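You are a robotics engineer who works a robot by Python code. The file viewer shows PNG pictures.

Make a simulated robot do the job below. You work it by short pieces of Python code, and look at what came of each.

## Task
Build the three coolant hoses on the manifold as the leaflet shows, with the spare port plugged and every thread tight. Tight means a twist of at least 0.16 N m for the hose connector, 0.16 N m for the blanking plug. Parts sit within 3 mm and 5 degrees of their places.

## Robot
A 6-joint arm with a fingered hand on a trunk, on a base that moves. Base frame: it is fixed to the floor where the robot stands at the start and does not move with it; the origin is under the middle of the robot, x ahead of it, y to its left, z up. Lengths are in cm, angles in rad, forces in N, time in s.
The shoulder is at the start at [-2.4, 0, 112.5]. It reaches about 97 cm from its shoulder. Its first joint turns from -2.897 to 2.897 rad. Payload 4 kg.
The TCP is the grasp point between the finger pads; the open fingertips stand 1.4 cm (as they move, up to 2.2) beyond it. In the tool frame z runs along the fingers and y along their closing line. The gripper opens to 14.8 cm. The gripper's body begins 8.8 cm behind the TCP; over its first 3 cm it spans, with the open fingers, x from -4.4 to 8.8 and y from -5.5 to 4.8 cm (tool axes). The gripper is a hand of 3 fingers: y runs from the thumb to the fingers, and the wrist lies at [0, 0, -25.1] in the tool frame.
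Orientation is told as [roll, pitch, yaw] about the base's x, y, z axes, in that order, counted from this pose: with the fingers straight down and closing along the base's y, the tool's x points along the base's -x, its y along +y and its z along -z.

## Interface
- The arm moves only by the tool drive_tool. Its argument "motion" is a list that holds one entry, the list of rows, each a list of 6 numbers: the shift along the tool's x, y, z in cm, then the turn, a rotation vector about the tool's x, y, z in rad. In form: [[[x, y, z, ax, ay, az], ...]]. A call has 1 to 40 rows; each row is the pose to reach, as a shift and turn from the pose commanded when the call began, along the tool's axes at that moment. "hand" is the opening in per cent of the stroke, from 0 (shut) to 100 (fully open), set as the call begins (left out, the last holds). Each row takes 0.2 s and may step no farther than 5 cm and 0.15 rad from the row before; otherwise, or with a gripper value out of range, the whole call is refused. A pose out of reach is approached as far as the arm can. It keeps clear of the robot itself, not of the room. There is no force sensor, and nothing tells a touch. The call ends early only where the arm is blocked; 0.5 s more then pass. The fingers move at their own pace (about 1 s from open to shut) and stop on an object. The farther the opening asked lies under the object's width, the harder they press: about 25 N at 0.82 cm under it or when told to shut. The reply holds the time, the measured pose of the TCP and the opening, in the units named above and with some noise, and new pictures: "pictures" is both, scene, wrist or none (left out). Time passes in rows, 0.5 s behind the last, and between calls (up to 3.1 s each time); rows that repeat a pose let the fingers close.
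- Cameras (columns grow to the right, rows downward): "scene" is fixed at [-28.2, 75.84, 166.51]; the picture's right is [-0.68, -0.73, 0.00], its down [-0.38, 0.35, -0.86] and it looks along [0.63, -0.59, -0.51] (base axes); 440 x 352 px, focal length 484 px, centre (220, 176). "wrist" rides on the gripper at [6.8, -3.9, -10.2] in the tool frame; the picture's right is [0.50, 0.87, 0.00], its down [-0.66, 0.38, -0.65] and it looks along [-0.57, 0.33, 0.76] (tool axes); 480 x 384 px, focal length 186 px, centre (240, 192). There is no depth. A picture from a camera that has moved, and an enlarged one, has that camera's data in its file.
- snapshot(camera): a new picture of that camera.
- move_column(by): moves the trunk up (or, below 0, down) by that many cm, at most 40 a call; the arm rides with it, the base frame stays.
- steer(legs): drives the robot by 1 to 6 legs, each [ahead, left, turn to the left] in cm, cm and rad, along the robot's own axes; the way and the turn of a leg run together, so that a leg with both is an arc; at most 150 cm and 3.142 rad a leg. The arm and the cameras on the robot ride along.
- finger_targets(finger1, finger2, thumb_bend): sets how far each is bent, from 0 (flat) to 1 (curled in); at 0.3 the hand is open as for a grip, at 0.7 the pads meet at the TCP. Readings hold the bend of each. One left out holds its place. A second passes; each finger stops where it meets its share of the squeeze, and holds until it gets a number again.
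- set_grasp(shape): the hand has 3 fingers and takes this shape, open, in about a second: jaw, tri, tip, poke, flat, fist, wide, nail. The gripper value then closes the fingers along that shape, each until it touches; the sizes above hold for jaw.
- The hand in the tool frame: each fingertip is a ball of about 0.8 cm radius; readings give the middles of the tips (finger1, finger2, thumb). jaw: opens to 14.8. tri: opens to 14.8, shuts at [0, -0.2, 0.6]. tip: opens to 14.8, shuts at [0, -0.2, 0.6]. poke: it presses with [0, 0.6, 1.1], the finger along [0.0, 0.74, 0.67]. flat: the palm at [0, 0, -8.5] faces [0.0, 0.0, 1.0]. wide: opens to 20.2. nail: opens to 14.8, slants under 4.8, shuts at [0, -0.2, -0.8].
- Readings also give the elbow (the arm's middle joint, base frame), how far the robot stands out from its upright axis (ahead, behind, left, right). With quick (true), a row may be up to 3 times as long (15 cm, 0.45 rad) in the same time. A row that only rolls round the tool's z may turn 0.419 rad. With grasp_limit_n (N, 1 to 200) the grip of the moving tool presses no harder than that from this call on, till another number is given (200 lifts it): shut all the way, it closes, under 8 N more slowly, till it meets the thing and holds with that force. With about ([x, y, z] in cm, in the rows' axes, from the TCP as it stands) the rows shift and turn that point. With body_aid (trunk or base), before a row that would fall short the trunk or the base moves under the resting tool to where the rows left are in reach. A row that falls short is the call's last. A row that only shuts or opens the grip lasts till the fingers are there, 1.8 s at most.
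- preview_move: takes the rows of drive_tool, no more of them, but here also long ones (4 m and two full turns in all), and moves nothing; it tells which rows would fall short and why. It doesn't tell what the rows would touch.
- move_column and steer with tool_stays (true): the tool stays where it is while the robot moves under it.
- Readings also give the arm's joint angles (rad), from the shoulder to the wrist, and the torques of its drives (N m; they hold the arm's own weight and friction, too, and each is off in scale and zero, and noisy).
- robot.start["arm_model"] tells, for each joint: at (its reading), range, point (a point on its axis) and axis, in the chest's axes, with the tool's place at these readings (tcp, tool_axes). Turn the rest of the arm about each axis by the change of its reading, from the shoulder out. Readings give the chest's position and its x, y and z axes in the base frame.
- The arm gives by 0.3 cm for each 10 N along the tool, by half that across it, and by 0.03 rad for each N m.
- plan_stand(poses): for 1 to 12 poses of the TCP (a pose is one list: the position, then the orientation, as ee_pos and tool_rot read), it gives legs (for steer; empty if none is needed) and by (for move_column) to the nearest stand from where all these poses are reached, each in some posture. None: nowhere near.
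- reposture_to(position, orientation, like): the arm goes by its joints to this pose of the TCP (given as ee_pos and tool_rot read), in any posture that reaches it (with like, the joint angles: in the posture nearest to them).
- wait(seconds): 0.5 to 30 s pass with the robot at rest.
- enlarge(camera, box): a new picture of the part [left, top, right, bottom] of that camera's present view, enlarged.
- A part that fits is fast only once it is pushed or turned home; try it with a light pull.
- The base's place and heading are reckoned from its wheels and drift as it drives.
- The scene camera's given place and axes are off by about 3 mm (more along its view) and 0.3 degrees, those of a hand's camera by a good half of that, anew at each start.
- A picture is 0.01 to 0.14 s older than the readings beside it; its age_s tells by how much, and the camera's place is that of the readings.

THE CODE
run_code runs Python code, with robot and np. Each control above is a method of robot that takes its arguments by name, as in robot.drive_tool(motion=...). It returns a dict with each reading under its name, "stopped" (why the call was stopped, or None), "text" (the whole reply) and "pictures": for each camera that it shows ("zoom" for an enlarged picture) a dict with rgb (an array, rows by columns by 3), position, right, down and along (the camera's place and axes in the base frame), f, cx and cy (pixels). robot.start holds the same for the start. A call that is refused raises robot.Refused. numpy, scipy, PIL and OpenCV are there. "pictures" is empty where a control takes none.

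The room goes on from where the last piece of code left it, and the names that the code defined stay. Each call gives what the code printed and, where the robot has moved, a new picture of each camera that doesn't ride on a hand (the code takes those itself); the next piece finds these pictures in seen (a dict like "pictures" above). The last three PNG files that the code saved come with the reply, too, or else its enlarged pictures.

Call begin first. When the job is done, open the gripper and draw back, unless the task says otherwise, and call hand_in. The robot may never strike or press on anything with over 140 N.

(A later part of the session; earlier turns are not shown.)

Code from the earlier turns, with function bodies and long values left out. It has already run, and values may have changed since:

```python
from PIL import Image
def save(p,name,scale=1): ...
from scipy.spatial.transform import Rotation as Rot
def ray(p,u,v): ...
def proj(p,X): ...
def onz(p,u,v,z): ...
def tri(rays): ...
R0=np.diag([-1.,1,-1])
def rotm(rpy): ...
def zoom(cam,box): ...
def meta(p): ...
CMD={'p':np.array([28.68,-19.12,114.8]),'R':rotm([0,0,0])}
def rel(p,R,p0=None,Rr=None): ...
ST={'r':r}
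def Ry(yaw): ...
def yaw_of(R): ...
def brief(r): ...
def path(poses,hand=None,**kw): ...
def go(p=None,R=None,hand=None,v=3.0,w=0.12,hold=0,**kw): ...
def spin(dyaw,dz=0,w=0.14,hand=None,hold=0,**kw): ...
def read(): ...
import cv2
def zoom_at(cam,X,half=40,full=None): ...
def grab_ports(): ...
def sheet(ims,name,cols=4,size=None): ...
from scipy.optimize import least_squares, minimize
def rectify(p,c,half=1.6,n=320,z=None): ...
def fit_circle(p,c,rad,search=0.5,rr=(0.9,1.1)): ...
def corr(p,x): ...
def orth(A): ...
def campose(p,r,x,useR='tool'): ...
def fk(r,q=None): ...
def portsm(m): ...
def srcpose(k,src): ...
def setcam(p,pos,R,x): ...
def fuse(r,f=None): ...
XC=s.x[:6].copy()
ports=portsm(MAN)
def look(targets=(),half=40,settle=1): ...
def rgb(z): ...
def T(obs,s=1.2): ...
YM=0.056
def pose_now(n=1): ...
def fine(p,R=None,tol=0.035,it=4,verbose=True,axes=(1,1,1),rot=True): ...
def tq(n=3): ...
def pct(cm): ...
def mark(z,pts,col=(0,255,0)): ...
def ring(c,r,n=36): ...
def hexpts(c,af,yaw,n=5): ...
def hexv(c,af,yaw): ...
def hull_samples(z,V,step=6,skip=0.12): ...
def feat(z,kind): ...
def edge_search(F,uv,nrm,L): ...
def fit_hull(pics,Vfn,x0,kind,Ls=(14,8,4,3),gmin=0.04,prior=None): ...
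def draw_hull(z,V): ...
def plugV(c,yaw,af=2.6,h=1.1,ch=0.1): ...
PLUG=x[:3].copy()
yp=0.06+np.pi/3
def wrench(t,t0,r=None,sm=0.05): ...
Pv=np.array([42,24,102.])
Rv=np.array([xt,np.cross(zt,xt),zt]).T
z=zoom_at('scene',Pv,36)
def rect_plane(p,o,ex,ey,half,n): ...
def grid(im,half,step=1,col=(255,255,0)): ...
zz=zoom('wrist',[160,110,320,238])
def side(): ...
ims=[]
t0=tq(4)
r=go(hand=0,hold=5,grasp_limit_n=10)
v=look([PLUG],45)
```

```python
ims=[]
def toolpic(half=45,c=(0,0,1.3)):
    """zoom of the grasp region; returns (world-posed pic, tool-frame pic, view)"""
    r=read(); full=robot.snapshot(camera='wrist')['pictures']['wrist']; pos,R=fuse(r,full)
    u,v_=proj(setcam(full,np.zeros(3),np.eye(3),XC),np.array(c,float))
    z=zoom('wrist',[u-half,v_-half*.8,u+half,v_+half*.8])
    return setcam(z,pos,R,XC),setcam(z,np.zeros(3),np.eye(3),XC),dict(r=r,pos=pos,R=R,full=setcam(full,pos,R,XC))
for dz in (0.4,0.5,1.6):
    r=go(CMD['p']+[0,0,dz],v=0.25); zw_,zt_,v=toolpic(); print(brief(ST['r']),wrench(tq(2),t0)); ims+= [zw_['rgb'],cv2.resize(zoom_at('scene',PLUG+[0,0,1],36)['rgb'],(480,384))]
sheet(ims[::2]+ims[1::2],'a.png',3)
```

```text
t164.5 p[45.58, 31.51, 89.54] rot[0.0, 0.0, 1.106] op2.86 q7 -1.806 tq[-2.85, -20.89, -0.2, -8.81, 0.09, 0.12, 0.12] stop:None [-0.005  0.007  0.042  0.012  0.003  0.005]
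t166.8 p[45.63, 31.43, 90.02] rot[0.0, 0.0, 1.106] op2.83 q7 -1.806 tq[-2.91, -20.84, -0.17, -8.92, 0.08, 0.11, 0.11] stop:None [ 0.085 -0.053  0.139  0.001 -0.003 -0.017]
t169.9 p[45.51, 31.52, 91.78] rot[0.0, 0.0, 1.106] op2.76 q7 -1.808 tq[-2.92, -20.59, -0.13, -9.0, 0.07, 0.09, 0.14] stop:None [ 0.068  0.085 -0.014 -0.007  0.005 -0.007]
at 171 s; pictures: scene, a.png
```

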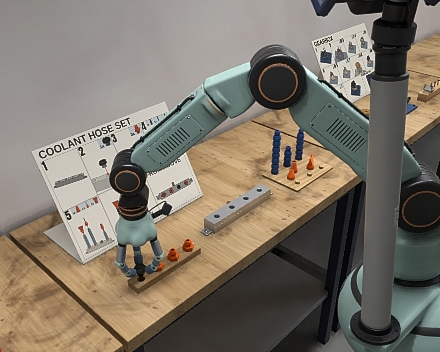

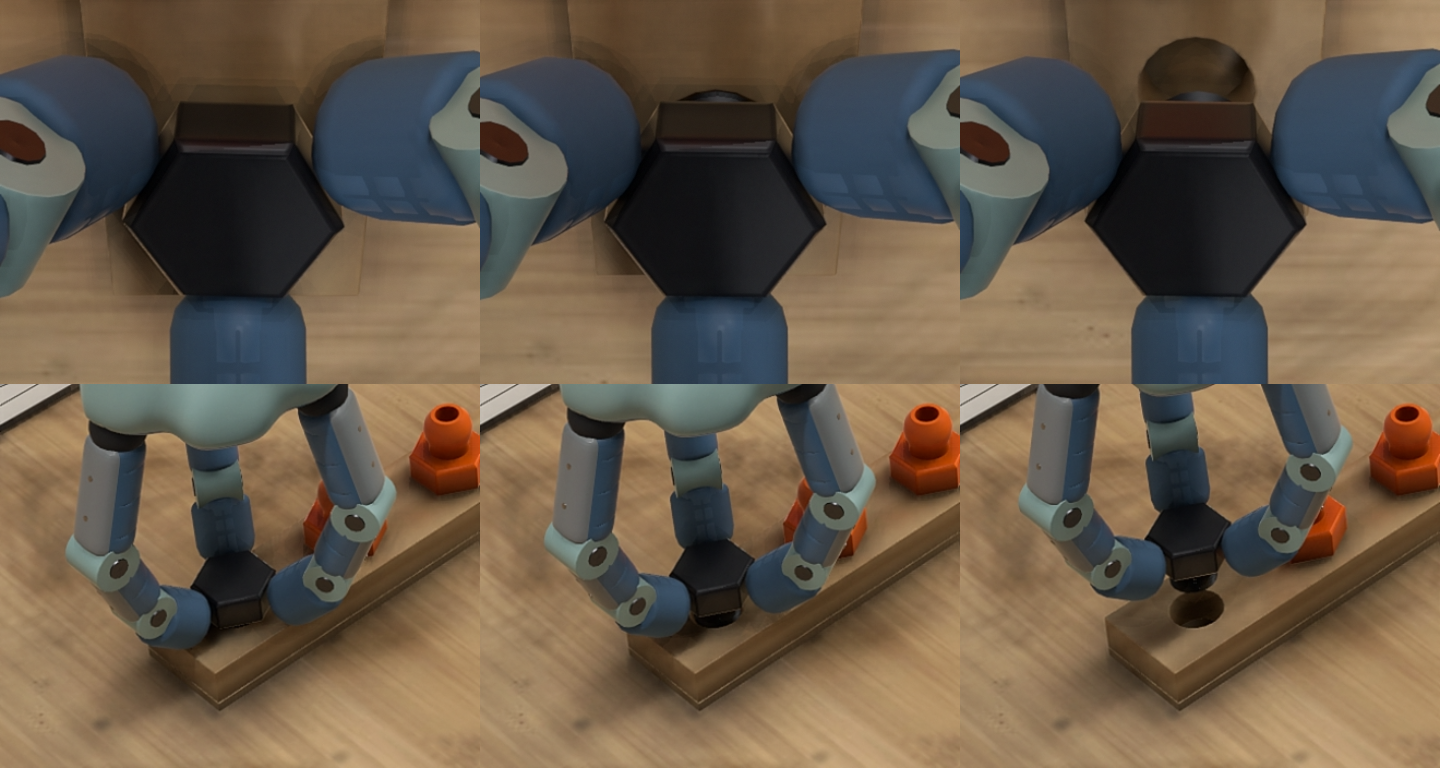

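```python
def toolpic(half=45,c=(0,0,-1.3)):
    """zoom of the grasp region; returns (world-posed pic, hand-frame pic (z up, as at yaw 0), view)"""
    r=read(); full=robot.snapshot(camera='wrist')['pictures']['wrist']; pos,R=fuse(r,full)
    u,v_=proj(setcam(full,np.zeros(3),R0,XC),np.array(c,float))
    z=zoom('wrist',[u-half,v_-half*.8,u+half,v_+half*.8])
    return setcam(z,pos,R,XC),setcam(z,np.zeros(3),R0,XC),dict(r=r,pos=pos,R=R,full=setcam(full,pos,R,XC))
go(CMD['p']+[0,0,4.5],v=1.2)
yw0=YM+np.pi/3
go([*ports[2,:2],96],Ry(yw0),v=2.5)
go([*ports[2,:2],93],v=1)
zw_,zh,v=toolpic(); print(brief(ST['r']),v['pos'])
x,e=fit_hull([zh],lambda x,k:plugV(x[:3],x[3],x[4],x[5]),[0,0,-.59,0,2.6,1.0],'dark',prior=lambda x:np.array([(x[2]+.59)*300])); print(x,e)
Image.fromarray(draw_hull(zh,plugV(x[:3],x[3],x[4],x[5]))).resize((960,768),Image.LANCZOS).save('a.png')
C,rad,vis=fit_circle(zw_,ports[2],0.85,0.3,(0.97,1.03)); print(C-ports[2],rad)
save(zoom_at('scene',ports[2]+[0,0,2],36),'c.png',2)
```

```text
t177.5 p[51.0, -8.87, 92.83] rot[0.0, 0.0, 1.106] op2.8 q7 -2.676 tq[-0.85, -16.66, -0.24, -7.6, 0.08, 0.13, 0.12] stop:None [50.951 -8.859 92.93 ]
[ 0.162  0.057 -0.59  -0.016  2.472  1.27 ] 0.20609466070131477
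[-0.003 -0.017  0.   ] 0.8470588204261648
at 178 s; pictures: scene, a.png, c.png
```

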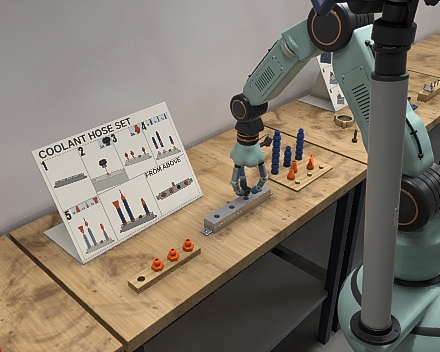

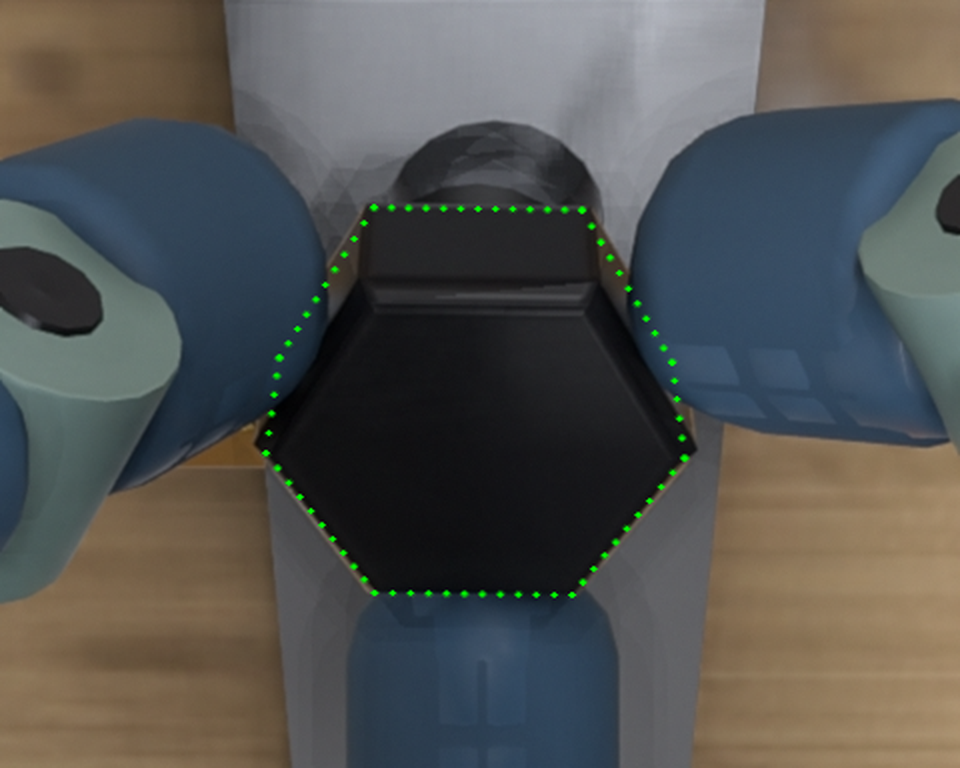

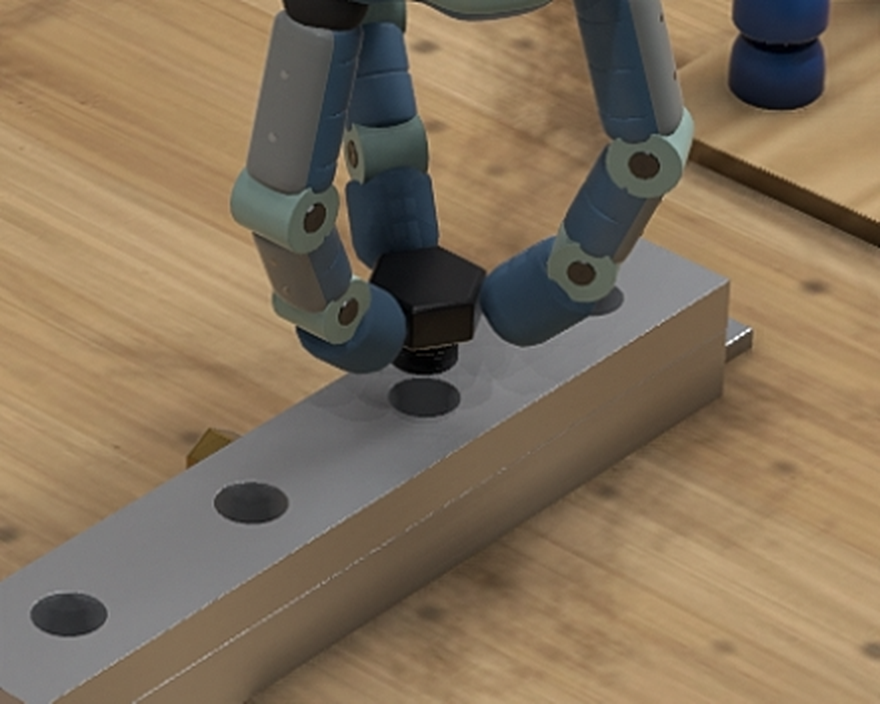

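```python
def fit_pts(z,uvs,Vfn,x0,prior=None,s=2):
    uvs=np.array(uvs,float)/s
    idx=None
    def rs(x):
        o=(proj(z,Vfn(x))-uvs).ravel()
        return o if prior is None else np.r_[o,prior(x)]
    so=least_squares(rs,x0); return so.x,np.abs(so.fun).max()
print(proj(zh,hexv([0,0,-.7],2.6,0))*2)
def Vf(x):
    Rr=Rot.from_rotvec([x[6],x[7],0]).as_matrix()
    a=hexv([0,0,0],x[4],x[3]); b=hexv([0,0,-x[5]],x[4],x[3])
    return np.vstack([a,b[[3,4]]])@Rr.T+x[:3]
uvs=[(575,596),(372,593),(255,443),(366,280),(597,283),(697,450)]
P0=proj(zh,hexv([0,0,-.7],2.6,0))*2
order=[int(np.argmin(np.linalg.norm(np.array(uvs)-p,axis=1))) for p in P0]; U=[uvs[i] for i in order]; print(U)
bot=[(365,207),(590,210)] if U[3][0]<U[4][0] else [(590,210),(365,207)]
print(fit_pts(zh,U+bot,Vf,[0,0,-.7,0,2.6,.9,0,0],lambda x:[(x[2]+.69)*300]))
print(fit_pts(zh,U+bot,Vf,[0,0,-.7,0,2.6,.9,0,0],lambda x:[(x[4]-2.6)*1000]))
```

```text
[[376.381 582.185]
 [585.083 581.79 ]
 [702.082 434.26 ]
 [598.027 267.318]
 [361.229 267.773]
 [258.354 435.105]]
[(372, 593), (575, 596), (697, 450), (597, 283), (366, 280), (255, 443)]
(array([ 0.096,  0.028, -0.69 , -0.025,  2.59 ,  0.946, -0.007, -0.017]), np.float64(1.5002140982628305))
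(array([ 0.123,  0.043, -0.732, -0.025,  2.6  ,  0.95 , -0.007, -0.017]), np.float64(1.5002142631156516))
at 178 s; pictures: none, as the robot has not moved
```

```python
def Rz(a): return Rot.from_rotvec([0,0,a]).as_matrix()
OFF=np.array([0.09,0.01,0])
tgt=ports[2]-Rz(yw0)@OFF
go([*tgt[:2],92.4],v=0.5); fine([*tgt[:2],92.4],Ry(yw0),it=3)
t0=tq(5)
def descend(step,n,fmax,t0,ns=2,verbose=True):
    for i in range(n):
        go(CMD['p']+[0,0,-step],v=max(step/2,0.05)); t=tq(ns); F=wrench(t,t0); pos=fuse(ST['r'])[0]
        if verbose: print(round(CMD['p'][2],2),pos,F[[0,1,2,5]],ST['r']['opening'])
        if -F[2]>fmax: break
    return pos,F
descend(0.15,12,2.5,t0)
zw_,zh,v=toolpic(); save(zw_,'a.png',2); save(zoom_at('scene',ports[2]+[0,0,2],36),'c.png',2)
```

```text
err [-0.078  0.034  0.04 ] [-1.3  0.4 -3.2]
  err [-0.039  0.031 -0.026] [-1.5  1.  -2.8]
  err [-0.039  0.038 -0.023] [-1.5  1.  -2.8]
  err [ 0.031 -0.071 -0.06 ] [-1.3  1.6 -3.9]
92.24 [50.753 -8.811 92.262] [ 0.02   0.003  0.289 -0.014] 2.77
92.09 [50.826 -8.794 92.174] [ 0.016 -0.123  0.208 -0.003] 2.74
91.94 [50.794 -8.79  92.007] [-0.052 -0.021  0.263 -0.009] 2.67
91.79 [50.75  -8.81  91.868] [-0.094 -0.048  0.217 -0.002] 2.78
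91.64 [50.795 -8.787 91.668] [-0.09  -0.042  0.311  0.002] 2.78
91.49 [50.822 -8.817 91.462] [-0.117 -0.019  0.316  0.013] 2.78
91.34 [50.868 -8.823 91.326] [-0.561  0.174  2.418 -0.013] 2.84
91.19 [50.745 -8.802 91.19 ] [-0.215  0.408 -2.098 -0.003] 2.79
91.04 [50.769 -8.803 91.186] [-0.489  0.217 -4.799  0.002] 2.84
at 200 s; pictures: scene, a.png, c.png
```

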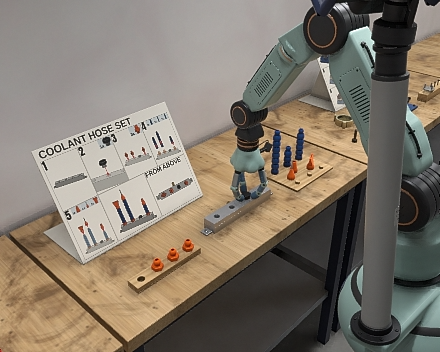

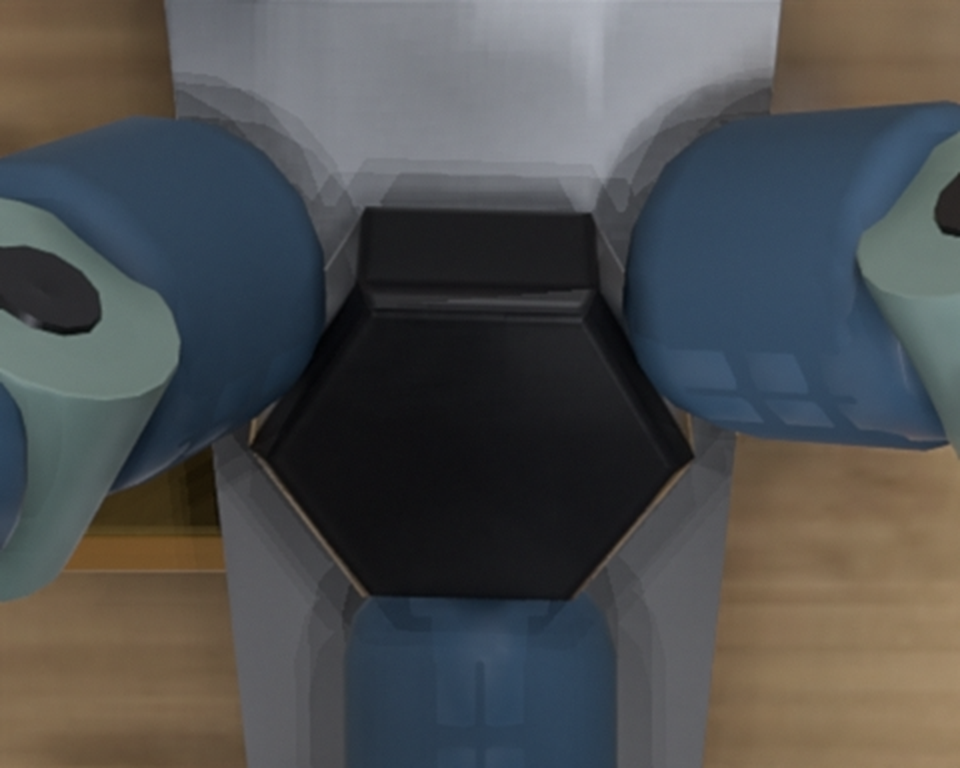

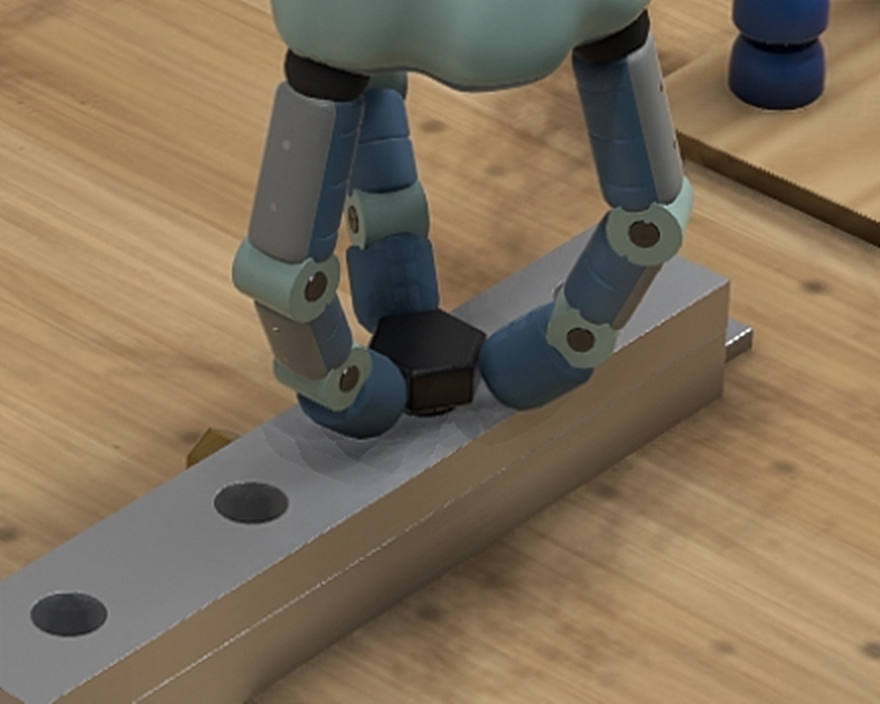

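```python
SC={}
def cur_yaw(): return yaw_of(CMD['R'])
def turn_about(A,d,dz=0,w=0.14,hold=0,**kw):
    """turn d about the vertical through A (command space)"""
    n=max(1,int(np.ceil(abs(d)/w-1e-6))); poses=[]
    for k in range(1,n+1):
        Rr=Rz(d*k/n); p=A+Rr@(CMD['p']-A); p[2]=CMD['p'][2]+dz*k/n; poses.append((p,Rr@CMD['R']))
    poses+=[poses[-1]]*hold
    for i in range(0,len(poses),18): r=path(poses[i:i+18],**kw)
    return r
LOG=[]
def screw(A,total,t0,step=0.26,Fwant=-2.0,tstop=0.09,pitch=0.0,ns=1,q7max=2.93,lat=True):
    done=0
    while done<total-1e-6 and ST['r']['joint angles'][6]+step<q7max:
        st=min(step,total-done)
        r=turn_about(A,-st,dz=SC.get('dz',0)-pitch*st/2/np.pi); done+=st
        t=np.mean([r['joint torques']]+[read()['joint torques'] for i in range(ns)],0); F=wrench(t,t0); T7=t[6]-t0[6]; pos,R=fuse(ST['r'])
        SC['dz']=float(np.clip((Fwant-F[2])*0.02,-0.06,0.06))
        SC['tot']=SC.get('tot',0)+st
        print(f"tot {SC['tot']:.2f} q7 {ST['r']['joint angles'][6]:.2f} cz {CMD['p'][2]:.2f} pos {pos} F {F[:3].round(1)} T {T7:.3f} op {ST['r']['opening']}")
        LOG.append((SC['tot'],pos,F,T7))
        if T7>tstop: return True
    return False
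AX=CMD['p']+Rz(yw0)@OFF
go(CMD['p']+[0,0,0.08])
SC.update(tot=0,dz=0)
screw(AX,2.09,t0)
zw_,zh,v=toolpic(); save(zw_,'a.png',1.5); save(zoom_at('scene',ports[2]+[0,0,2],36),'c.png',2)
```

```text
tot 0.26 q7 -2.40 cz 91.12 pos [50.803 -8.722 91.193] F [ 0.9  1.4 -3. ] T 0.031 op 2.75
tot 0.52 q7 -2.15 cz 91.14 pos [50.797 -8.736 91.227] F [-2.4  1.9 -2.7] T 0.026 op 2.78
tot 0.78 q7 -1.88 cz 91.16 pos [50.77  -8.716 91.273] F [-3.1  1.8 -0.3] T 0.006 op 2.8
tot 1.04 q7 -1.63 cz 91.12 pos [50.776 -8.707 91.242] F [-2.5  1.4 -2.1] T 0.001 op 2.83
tot 1.30 q7 -1.37 cz 91.13 pos [50.772 -8.683 91.2  ] F [-4.1  2.2 -2.5] T 0.051 op 2.83
tot 1.56 q7 -1.09 cz 91.14 pos [50.769 -8.68  91.166] F [-3.6  2.  -1.7] T 0.066 op 2.83
tot 1.82 q7 -0.84 cz 91.13 pos [50.805 -8.678 91.235] F [-1.5  0.5 -0.8] T -0.009 op 2.82
tot 2.08 q7 -0.57 cz 91.11 pos [50.791 -8.677 91.197] F [-2.9  2.2 -2.3] T -0.009 op 2.73
tot 2.09 q7 -0.57 cz 91.11 pos [50.786 -8.708 91.203] F [-2.9  2.1 -0.2] T 0.021 op 2.72
at 211 s; pictures: scene, a.png, c.png
```

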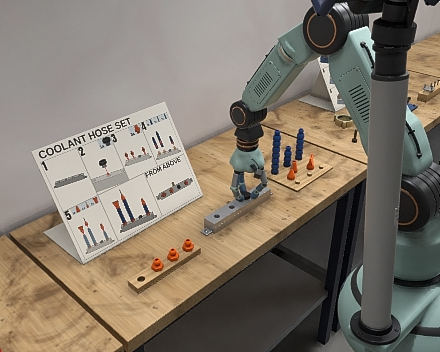

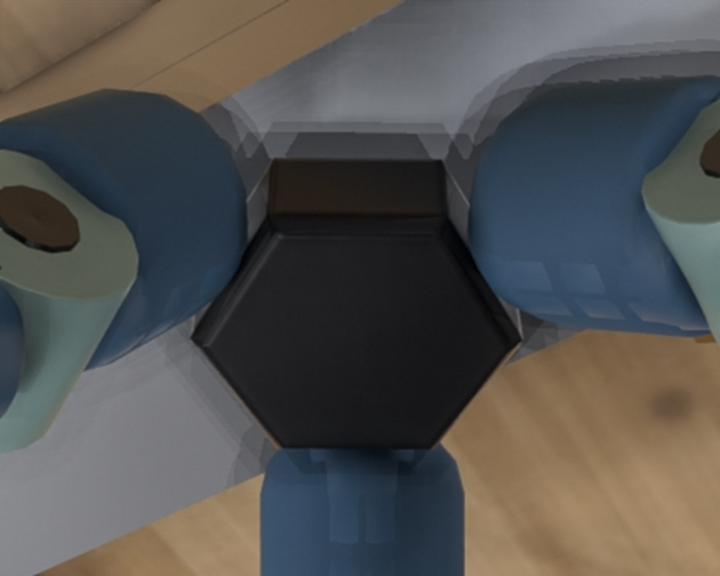

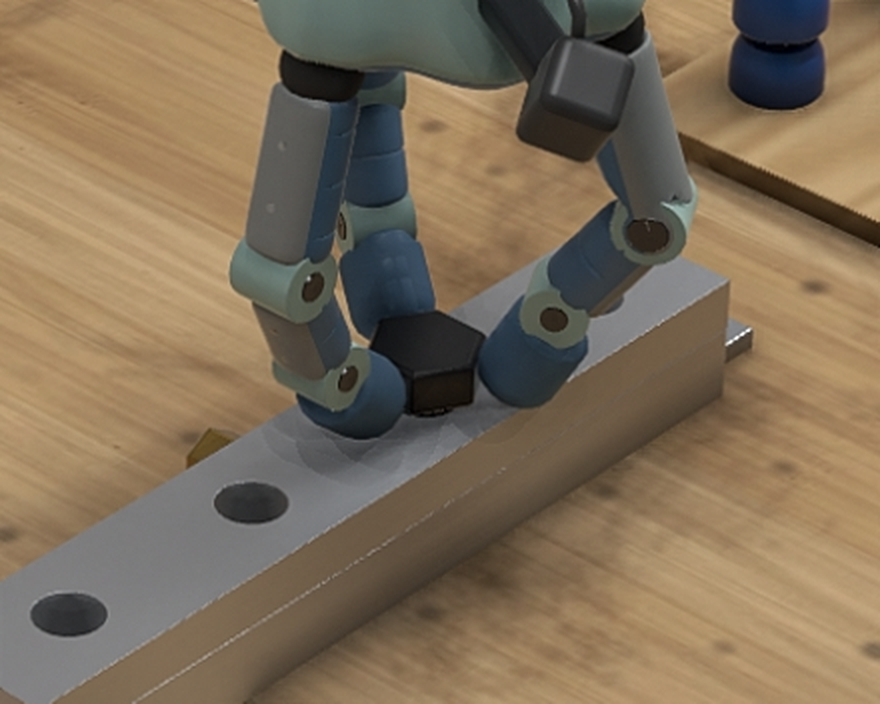

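```python
def turn_about(A,d,dp=(0,0,0),w=0.14,hold=0,**kw):
    n=max(1,int(np.ceil(abs(d)/w-1e-6))); poses=[]; dp=np.array(dp,float)
    for k in range(1,n+1):
        Rr=Rz(d*k/n); p=A+Rr@(CMD['p']-A)+dp*k/n; poses.append((p,Rr@CMD['R']))
    poses+=[poses[-1]]*hold
    for i in range(0,len(poses),18): r=path(poses[i:i+18],**kw)
    A[:2]+=dp[:2]
    return r
def screw(A,total,t0,step=0.26,Fwant=-2.0,tstop=0.1,pitch=0.0,ns=1,q7max=2.95,every=1):
    done=0;k=0; dp=np.zeros(3)
    while done<total-0.02 and ST['r']['joint angles'][6]+min(step,total-done)<q7max:
        st=min(step,total-done)
        r=turn_about(A,-st,dp=dp-[0,0,pitch*st/2/np.pi]); done+=st
        t=np.mean([r['joint torques']]+[read()['joint torques'] for i in range(ns)],0); F=wrench(t,t0); T7=t[6]-t0[6]; pos,R=fuse(ST['r'])
        dp=np.clip((np.array([0,0,Fwant])-F[:3])*[0.01,0.01,0.018],-0.06,0.06)
        SC['tot']=SC.get('tot',0)+st; k+=1
        if k%every==0 or T7>tstop: print(f"tot {SC['tot']:.2f} q7 {ST['r']['joint angles'][6]:.2f} cz {CMD['p'][2]:.2f} pos {pos} F {F[:3].round(1)} T {T7:.3f} op {ST['r']['opening']}")
        LOG.append((SC['tot'],pos,F,T7))
        if T7>tstop:
            T7=tq(3)[6]-t0[6]
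            if T7>tstop: print('torque',T7); return True
    return False
screw(AX,3.1416,t0)
zw_,zh,v=toolpic(); save(zw_,'a.png',1.5); save(zoom_at('scene',ports[2]+[0,0,2],36),'c.png',2)
```

```text
tot 2.35 q7 -0.30 cz 91.11 pos [50.77  -8.734 91.197] F [-3.   1.8 -2. ] T 0.021 op 2.74
tot 2.61 q7 -0.04 cz 91.11 pos [50.903 -8.721 91.181] F [ 0.7  2.5 -0.7] T 0.016 op 2.7
tot 2.87 q7 0.22 cz 91.09 pos [50.89  -8.726 91.159] F [ 0.9  1.4 -2.5] T 0.041 op 2.7
tot 3.13 q7 0.48 cz 91.10 pos [50.881 -8.736 91.123] F [-1.2  1.9 -2.6] T 0.021 op 2.83
tot 3.39 q7 0.74 cz 91.11 pos [50.861 -8.745 91.142] F [-0.4  0.3  0.4] T 0.046 op 2.88
tot 3.65 q7 0.99 cz 91.07 pos [50.925 -8.79  91.138] F [ 0.5 -0.  -0.1] T 0.021 op 2.85
tot 3.91 q7 1.25 cz 91.03 pos [50.886 -8.795 91.091] F [ 2.  -1.  -2.9] T 0.016 op 2.89
tot 4.17 q7 1.51 cz 91.05 pos [50.852 -8.768 91.067] F [-0.1  0.1 -2.1] T -0.019 op 2.89
tot 4.43 q7 1.77 cz 91.05 pos [50.855 -8.793 91.132] F [ 0.  -0.1 -0.8] T 0.036 op 2.86
tot 4.69 q7 2.03 cz 91.03 pos [50.858 -8.799 91.097] F [ 0.8 -1.  -0.9] T 0.086 op 2.85
tot 4.95 q7 2.29 cz 91.01 pos [50.82  -8.773 91.057] F [-0.2 -0.2 -1.8] T 0.051 op 2.9
tot 5.21 q7 2.55 cz 91.00 pos [50.825 -8.792 91.056] F [-0.1  0.  -0.6] T -0.004 op 2.9
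tot 5.23 q7 2.57 cz 90.98 pos [50.85  -8.772 91.05 ] F [-0.3 -0.1 -1.9] T 0.056 op 2.91
at 228 s; pictures: scene, a.png, c.png
```

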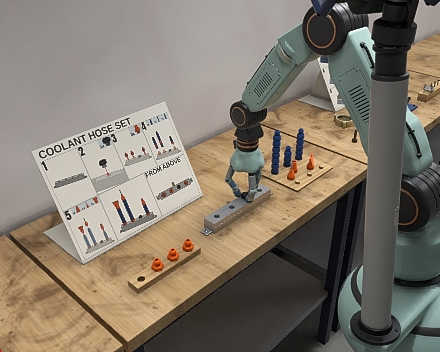

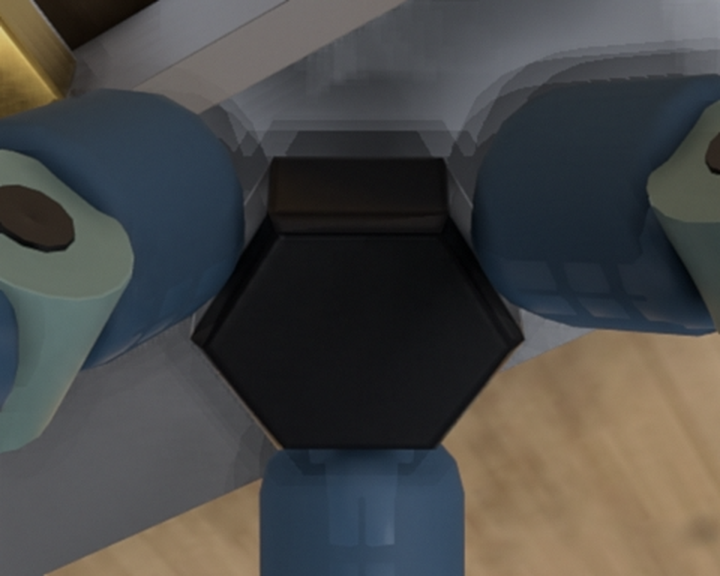

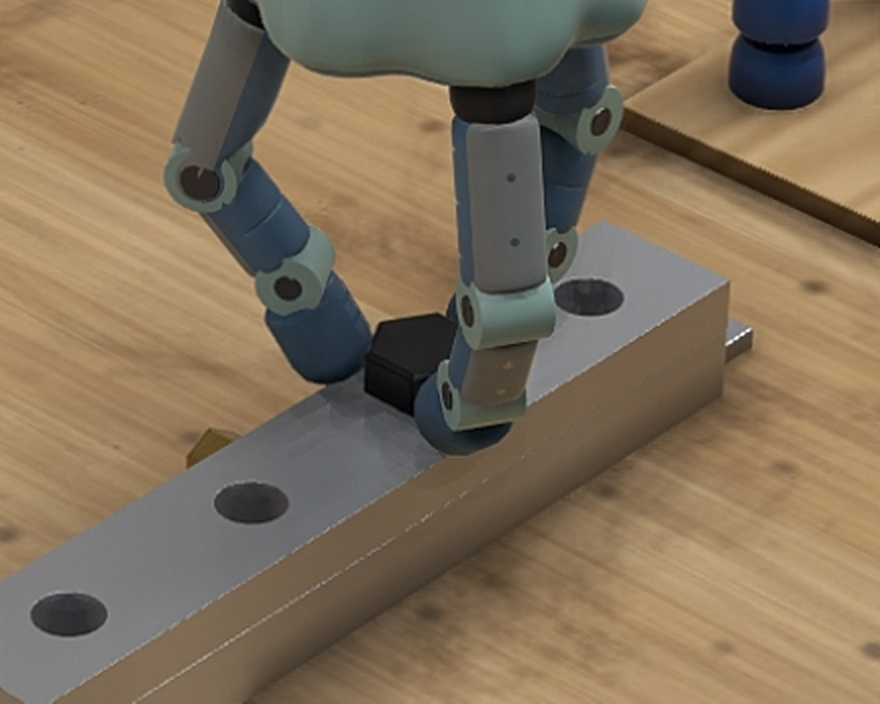

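```python
def regrip(A,back=5.236,lift=0.3,dz=0.05,lim=10,op=4.0):
    go(hand=pct(op),hold=3,grasp_limit_n=200)
    z=CMD['p'][2]
    go([A[0],A[1],z+lift],v=0.3)
    spin(back,w=0.145)
    go([A[0],A[1],z+dz],v=0.15,hand=pct(3.4))
    t0=tq(4)
    r=go(hand=0,hold=5,grasp_limit_n=lim); print('regrip',brief(r),wrench(tq(2),t0))
    return t0
t0=regrip(AX)
zw_,zh,v=toolpic(); save(zw_,'a.png',1.5); print(v['pos'])
```

```text
regrip t243.2 p[50.79, -8.79, 91.02] rot[0.005, 0.002, 1.1] op2.67 q7 -2.665 tq[-0.85, -17.6, -0.15, -8.34, 0.06, -0.05, 0.14] stop:None [ 0.695 -0.131  1.641 -0.004  0.011 -0.014]
[50.76  -8.794 90.982]
at 245 s; pictures: scene, a.png
```

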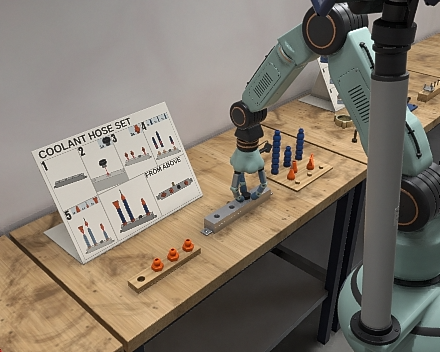

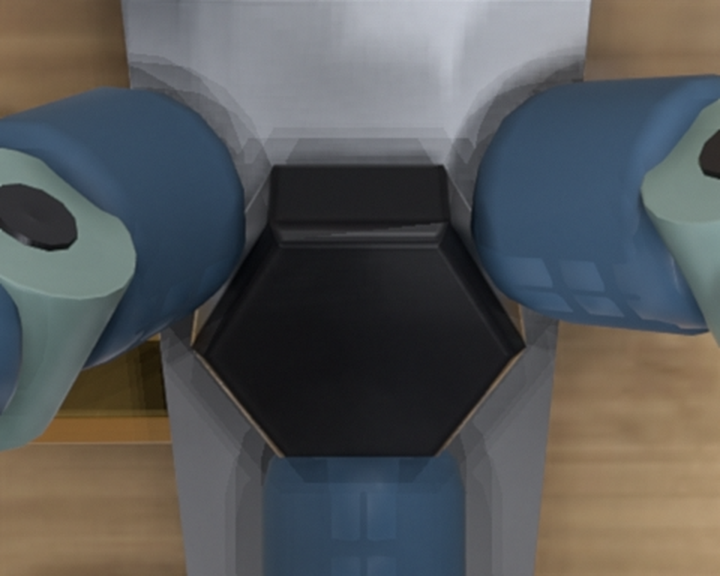

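```python
AX=CMD['p']+(ports[2]-v['pos'])*[1,1,0]
done=screw(AX,5.236,t0,pitch=0.2,Fwant=-0.5)
print(done)
zw_,zh,v=toolpic(); save(zw_,'a.png',1.5); save(zoom_at('scene',ports[2]+[0,0,2],36),'c.png',2)
```

```text
tot 5.49 q7 -2.41 cz 91.02 pos [50.781 -8.825 90.995] F [-0.1 -0.1  0. ] T 0.010 op 2.67
tot 5.75 q7 -2.15 cz 91.00 pos [50.835 -8.731 91.018] F [0.6 0.1 2.9] T 0.010 op 2.67
tot 6.01 q7 -1.88 cz 90.93 pos [50.789 -8.713 90.978] F [2.  1.9 3.3] T 0.055 op 2.57
tot 6.27 q7 -1.62 cz 90.87 pos [50.756 -8.656 90.922] F [ 1.7  2.3 -1.7] T 0.070 op 2.66
tot 6.53 q7 -1.36 cz 90.88 pos [50.81  -8.652 90.957] F [1.6 1.8 0.1] T -0.005 op 2.6
tot 6.79 q7 -1.10 cz 90.86 pos [50.766 -8.677 90.91 ] F [-0.4  1.  -2.8] T -0.010 op 2.63
tot 7.05 q7 -0.84 cz 90.89 pos [50.78  -8.615 90.939] F [-2.8  1.7 -1.2] T 0.005 op 2.63
tot 7.31 q7 -0.58 cz 90.90 pos [50.856 -8.661 90.979] F [-1.5  0.5 -0. ] T 0.030 op 2.55
tot 7.57 q7 -0.32 cz 90.88 pos [50.902 -8.719 90.93 ] F [ 1.3  2.4 -0.1] T 0.035 op 2.59
tot 7.83 q7 -0.07 cz 90.86 pos [50.873 -8.768 90.92 ] F [-0.2  0.5  0.2] T 0.010 op 2.6
tot 8.09 q7 0.20 cz 90.84 pos [50.91  -8.712 90.901] F [ 1.5  2.2 -0.2] T 0.025 op 2.56
tot 8.35 q7 0.46 cz 90.83 pos [50.891 -8.771 90.92 ] F [ 0.6  0.3 -0.4] T 0.015 op 2.52
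tot 8.61 q7 0.72 cz 90.82 pos [50.897 -8.712 90.898] F [ 2.5  2.3 -0.4] T 0.060 op 2.56
tot 8.87 q7 0.97 cz 90.81 pos [50.901 -8.806 90.896] F [ 0.3  0.7 -0. ] T 0.000 op 2.5
tot 9.13 q7 1.23 cz 90.79 pos [50.889 -8.804 90.865] F [ 0.6 -0.5  0.2] T 0.000 op 2.47
tot 9.39 q7 1.49 cz 90.77 pos [50.88  -8.823 90.865] F [ 0.3  0.  -2.6] T 0.040 op 2.47
tot 9.65 q7 1.75 cz 90.80 pos [50.923 -8.824 90.902] F [ 2.4 -1.4 -3.4] T 0.055 op 2.47
tot 9.91 q7 2.01 cz 90.85 pos [50.858 -8.839 90.865] F [ 0.3  0.1 -0.2] T 0.000 op 2.46
tot 10.17 q7 2.27 cz 90.83 pos [50.767 -8.826 90.888] F [-0.5 -0.5 -0.3] T 0.005 op 2.55
tot 10.43 q7 2.54 cz 90.82 pos [50.783 -8.779 90.888] F [-0.8 -0.7 -0.2] T 0.055 op 2.54
tot 10.47 q7 2.57 cz 90.81 pos [50.777 -8.845 90.869] F [-0.2 -1.9 -0. ] T 0.035 op 2.52
False
at 273 s; pictures: scene, a.png, c.png
```

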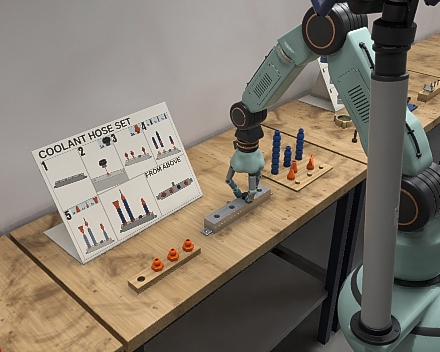

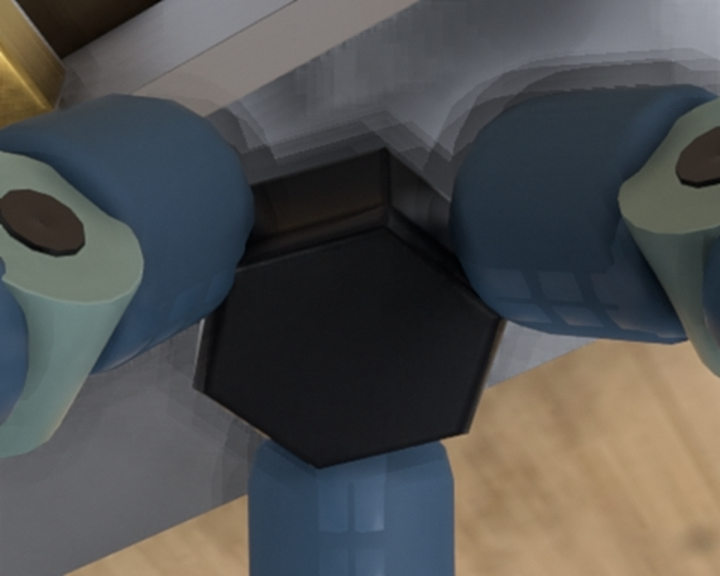

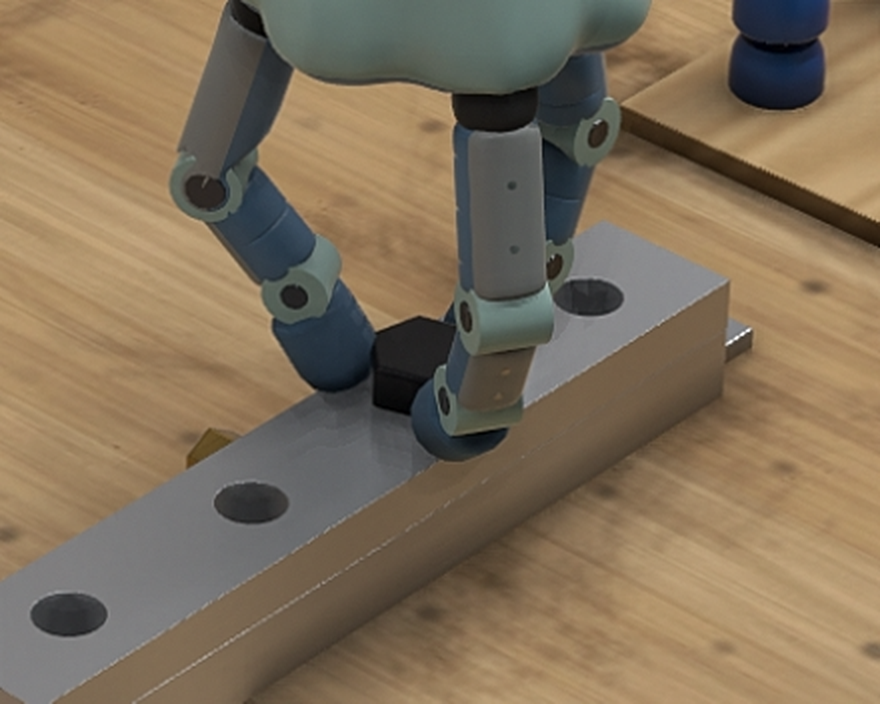

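```python
print(np.mean([read()['fingertips'] for i in range(4)],0), ST['r']['bend'])
zw_,zh,v=toolpic(); 
im=np.asarray(zw_['rgb']).astype(float); Image.fromarray((255*(im/255)**0.55).astype(np.uint8)).resize((960,768),Image.LANCZOS).save('a.png')
print(v['pos'])
go(hand=pct(4.2),hold=3,grasp_limit_n=200)
zw2,zh2,v2=toolpic(); 
im=np.asarray(zw2['rgb']).astype(float); Image.fromarray((255*(im/255)**0.55).astype(np.uint8)).resize((960,768),Image.LANCZOS).save('b.png')
print(v2['pos'],wrench(tq(),t0))
```

```text
[[ 1.64  0.9   0.52]
 [-1.7   0.89  0.5 ]
 [-0.03 -2.04  0.49]] [0.65, 0.64, 0.63]
[50.776 -8.777 90.899]
[50.814 -8.875 90.9  ] [-0.732  0.31  -2.563  0.008 -0.018 -0.017]
at 279 s; pictures: scene, a.png, b.png
```

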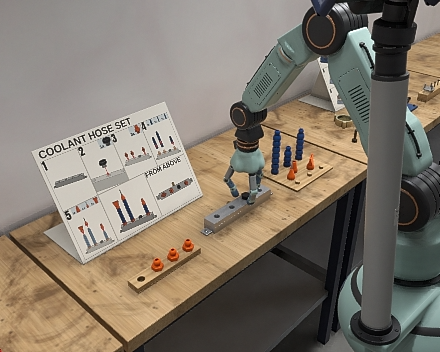

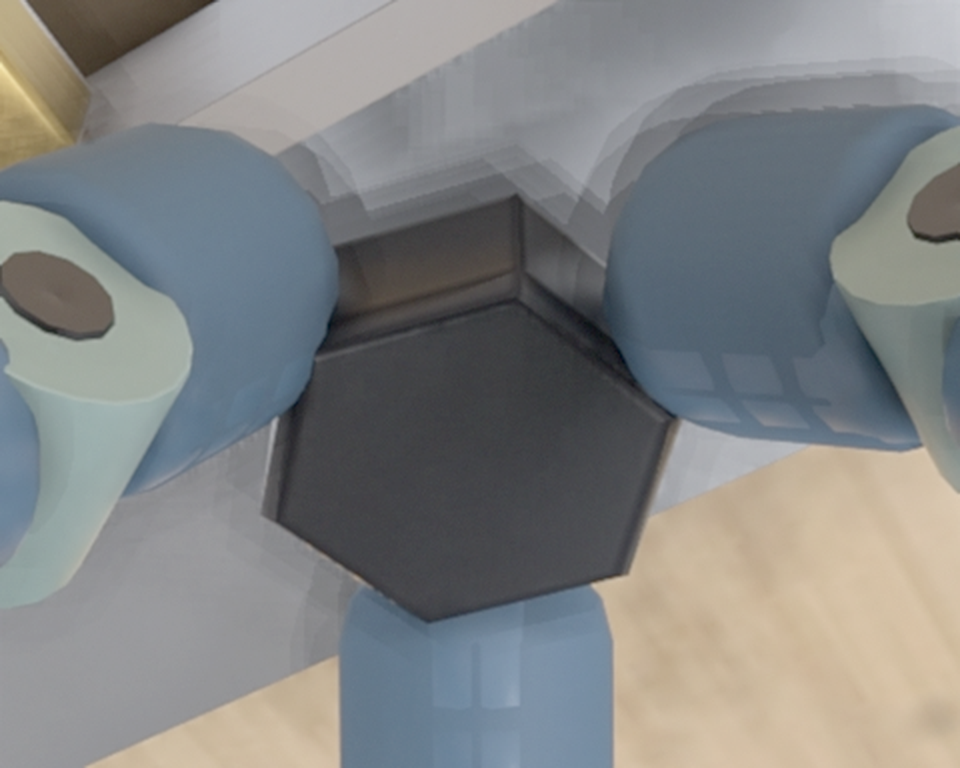

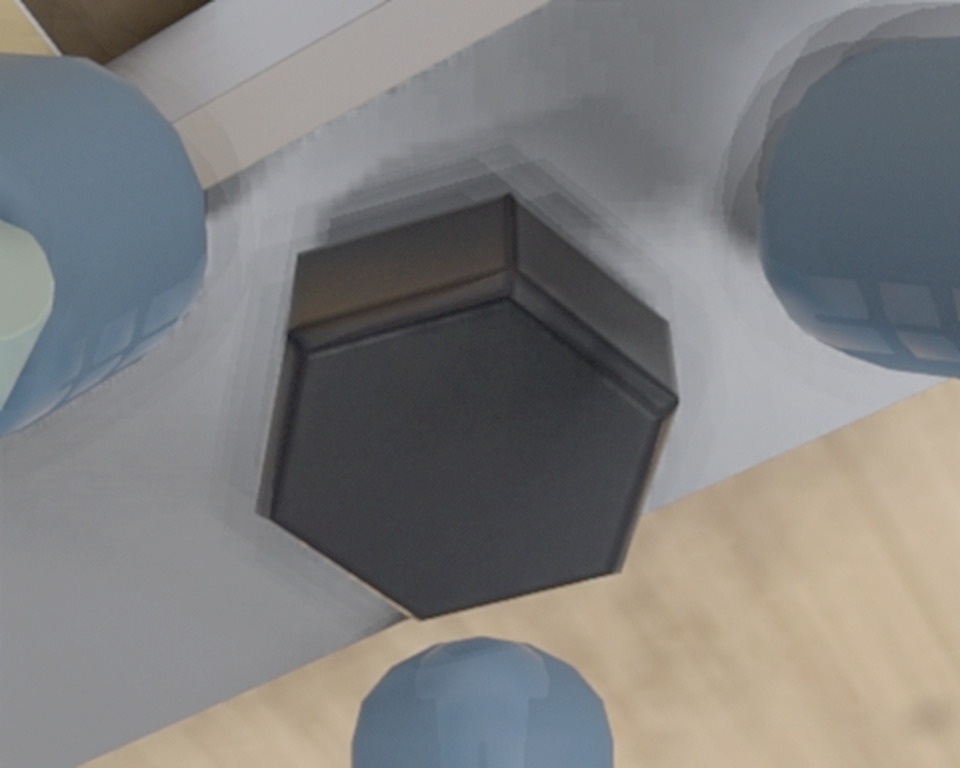

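```python
def hexpose_from_pts(z,pts,kinds,x0,s=2,fixxy=None):
    """pts picked corners; kinds: depth below the side-top ring"""
    pts=np.array(pts,float)/s; x=np.array(x0,float)
    best=None
    for y0 in np.arange(0,np.pi/3,0.15):
        x=np.array([*x0[:3],y0])
        for it in range(3):
            idx=[int(np.argmin(np.linalg.norm(proj(z,hexv(x[:3]-[0,0,k],2.6,x[3]))-p,axis=1))) for p,k in zip(pts,kinds)]
            def rs(x):
                o=np.concatenate([proj(z,hexv(x[:3]-[0,0,k],2.6,x[3])[i])-p for p,k,i in zip(pts,kinds,idx)])
                return o if fixxy is None else np.r_[o,(x[:2]-fixxy)*40]
            so=least_squares(rs,x); x=so.x
        if best is None or so.cost<best[0]: best=(so.cost,x)
    return best
pts=[(290,333),(514,267),(678,401),(620,573),(418,620),(256,512),(298,254),(511,194),(668,322)]
print(hexpose_from_pts(zw2,pts,[0]*6+[.95]*3,[*ports[2,:2],90.2]))
print(hexpose_from_pts(zw2,pts,[0]*6+[.95]*3,[*ports[2,:2],90.2],fixxy=ports[2,:2]), cur_yaw())
go([AX[0],AX[1],CMD['p'][2]+0.3],v=0.3); spin(5.236,w=0.145); go(CMD['p']+[0,0,-0.2],hand=pct(3.5)); t0=tq(3); print(pose_now()[0],cur_yaw())
for k in range(6):
    go(hand=0,hold=7,grasp_limit_n=3); rr=[read() for i in range(3)]
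    print(round(cur_yaw(),2),np.mean([q['opening'] for q in rr]).round(2),np.linalg.norm(np.mean([q['fingertips'] for q in rr],0)[:,:2],axis=1))
    go(hand=pct(3.6),hold=3,grasp_limit_n=200); 
    if k<5: spin(-np.pi/18)
zw2,zh2,v2=toolpic(); im=np.asarray(zw2['rgb']).astype(float); Image.fromarray((255*(im/255)**0.55).astype(np.uint8)).resize((960,768),Image.LANCZOS).save('b.png')
```

```text
(np.float64(2.582256897344299), array([50.775, -8.725, 90.319,  0.362]))
(np.float64(4.39584266238182), array([50.803, -8.739, 90.363,  0.362])) 2.1547828583761777
[50.791 -8.733 90.919] 1.107597551196591
1.11 2.23 [1.908 1.921 1.903]
0.93 2.24 [1.957 1.926 1.88 ]
0.76 2.02 [1.966 2.034 1.88 ]
0.58 2.44 [1.967 2.062 1.95 ]
0.41 2.62 [2.114 2.164 2.081]
0.23 2.64 [2.09  2.192 1.97 ]
at 327 s; pictures: scene, b.png
```

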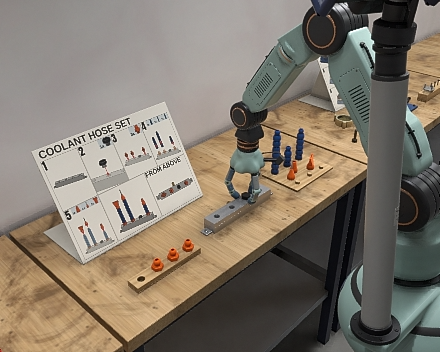

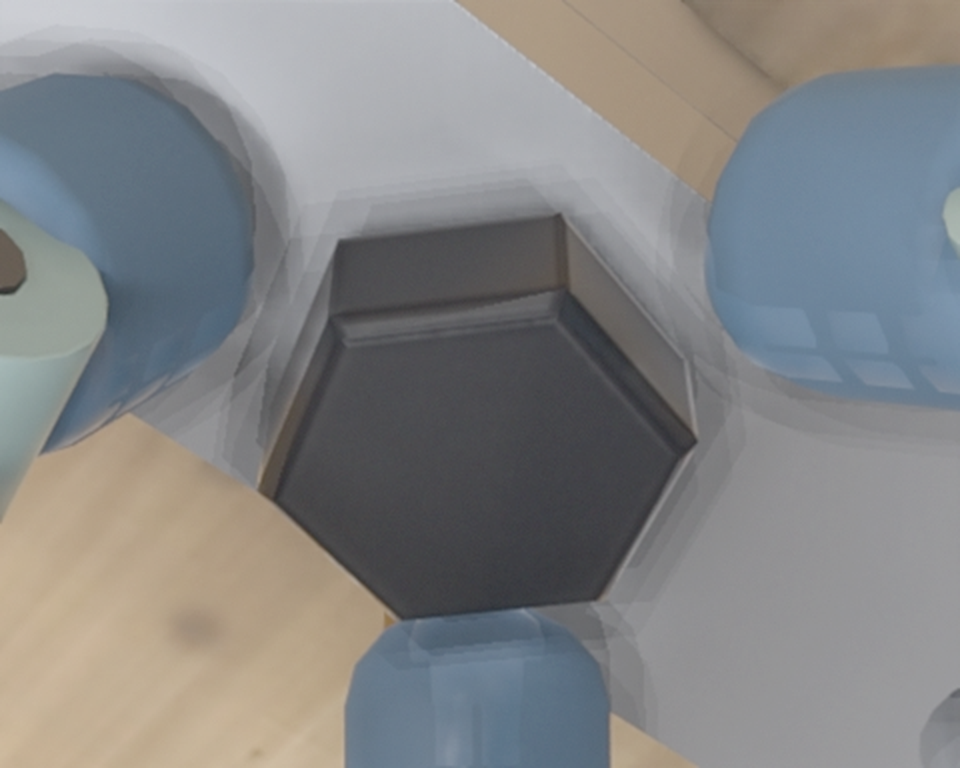

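```python
def center_at(P,z,R=None,it=2):
    return fine([P[0],P[1],z],R,it=it,verbose=False)
go(CMD['p']+[0,0,0.15],Ry(0.886))
pos,R=center_at(ports[2],91.02); print(pos)
t0=tq(4)
r=go(hand=0,hold=5,grasp_limit_n=12); print('regrip',brief(r),wrench(tq(2),t0))
AX=CMD['p']+(ports[2]-pos)*[1,1,0]
done=screw(AX,5.236,t0,pitch=0.15,Fwant=0.5,every=2)
print(done)
def gam(z,name,g=0.6):
    im=np.asarray(z['rgb']).astype(float); Image.fromarray((255*(im/255)**g).astype(np.uint8)).resize((960,768),Image.LANCZOS).save(name)
zw_,zh,v=toolpic(); gam(zw_,'a.png'); save(zoom_at('scene',ports[2]+[0,0,2],36),'c.png',2)
```

```text
[50.851 -8.842 90.983]
regrip t334.5 p[50.87, -8.78, 91.0] rot[0.0, 0.0, 0.89] op2.14 q7 -2.454 tq[-0.79, -16.92, -0.15, -7.18, 0.03, 0.16, 0.13] stop:None [-0.259  0.005  0.063 -0.009  0.    -0.002]
tot 10.99 q7 -1.93 cz 90.91 pos [50.784 -8.765 90.911] F [-1.6  1.5  0.4] T 0.040 op 2.14
tot 11.51 q7 -1.41 cz 90.91 pos [50.813 -8.753 90.915] F [-0.2  0.1  0.5] T 0.000 op 2.15
tot 12.03 q7 -0.89 cz 90.91 pos [50.819 -8.815 90.906] F [-0.2  0.1  0.1] T 0.000 op 2.15
tot 12.55 q7 -0.38 cz 90.91 pos [50.818 -8.743 90.912] F [-0.2  0.3  1.7] T -0.005 op 2.07
tot 13.07 q7 0.15 cz 90.88 pos [50.889 -8.794 90.899] F [-0.1  0.2 -0.3] T 0.080 op 2.15
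tot 13.59 q7 0.68 cz 90.90 pos [50.859 -8.686 90.927] F [ 2.7  2.1 -0.1] T 0.110 op 2.13
tot 14.11 q7 1.19 cz 90.91 pos [50.875 -8.728 90.926] F [2.1 0.9 0.2] T 0.055 op 2.11
tot 14.63 q7 1.72 cz 90.90 pos [50.88  -8.701 90.923] F [ 0.8 -0.7  0.4] T 0.045 op 2.21
tot 15.15 q7 2.23 cz 90.89 pos [50.948 -8.778 90.95 ] F [ 3.4 -2.2 -0. ] T 0.090 op 2.14
tot 15.67 q7 2.75 cz 90.90 pos [50.867 -8.761 90.919] F [-1.8 -2.1 -0.2] T 0.065 op 2.07
False
at 365 s; pictures: scene, a.png, c.png
```

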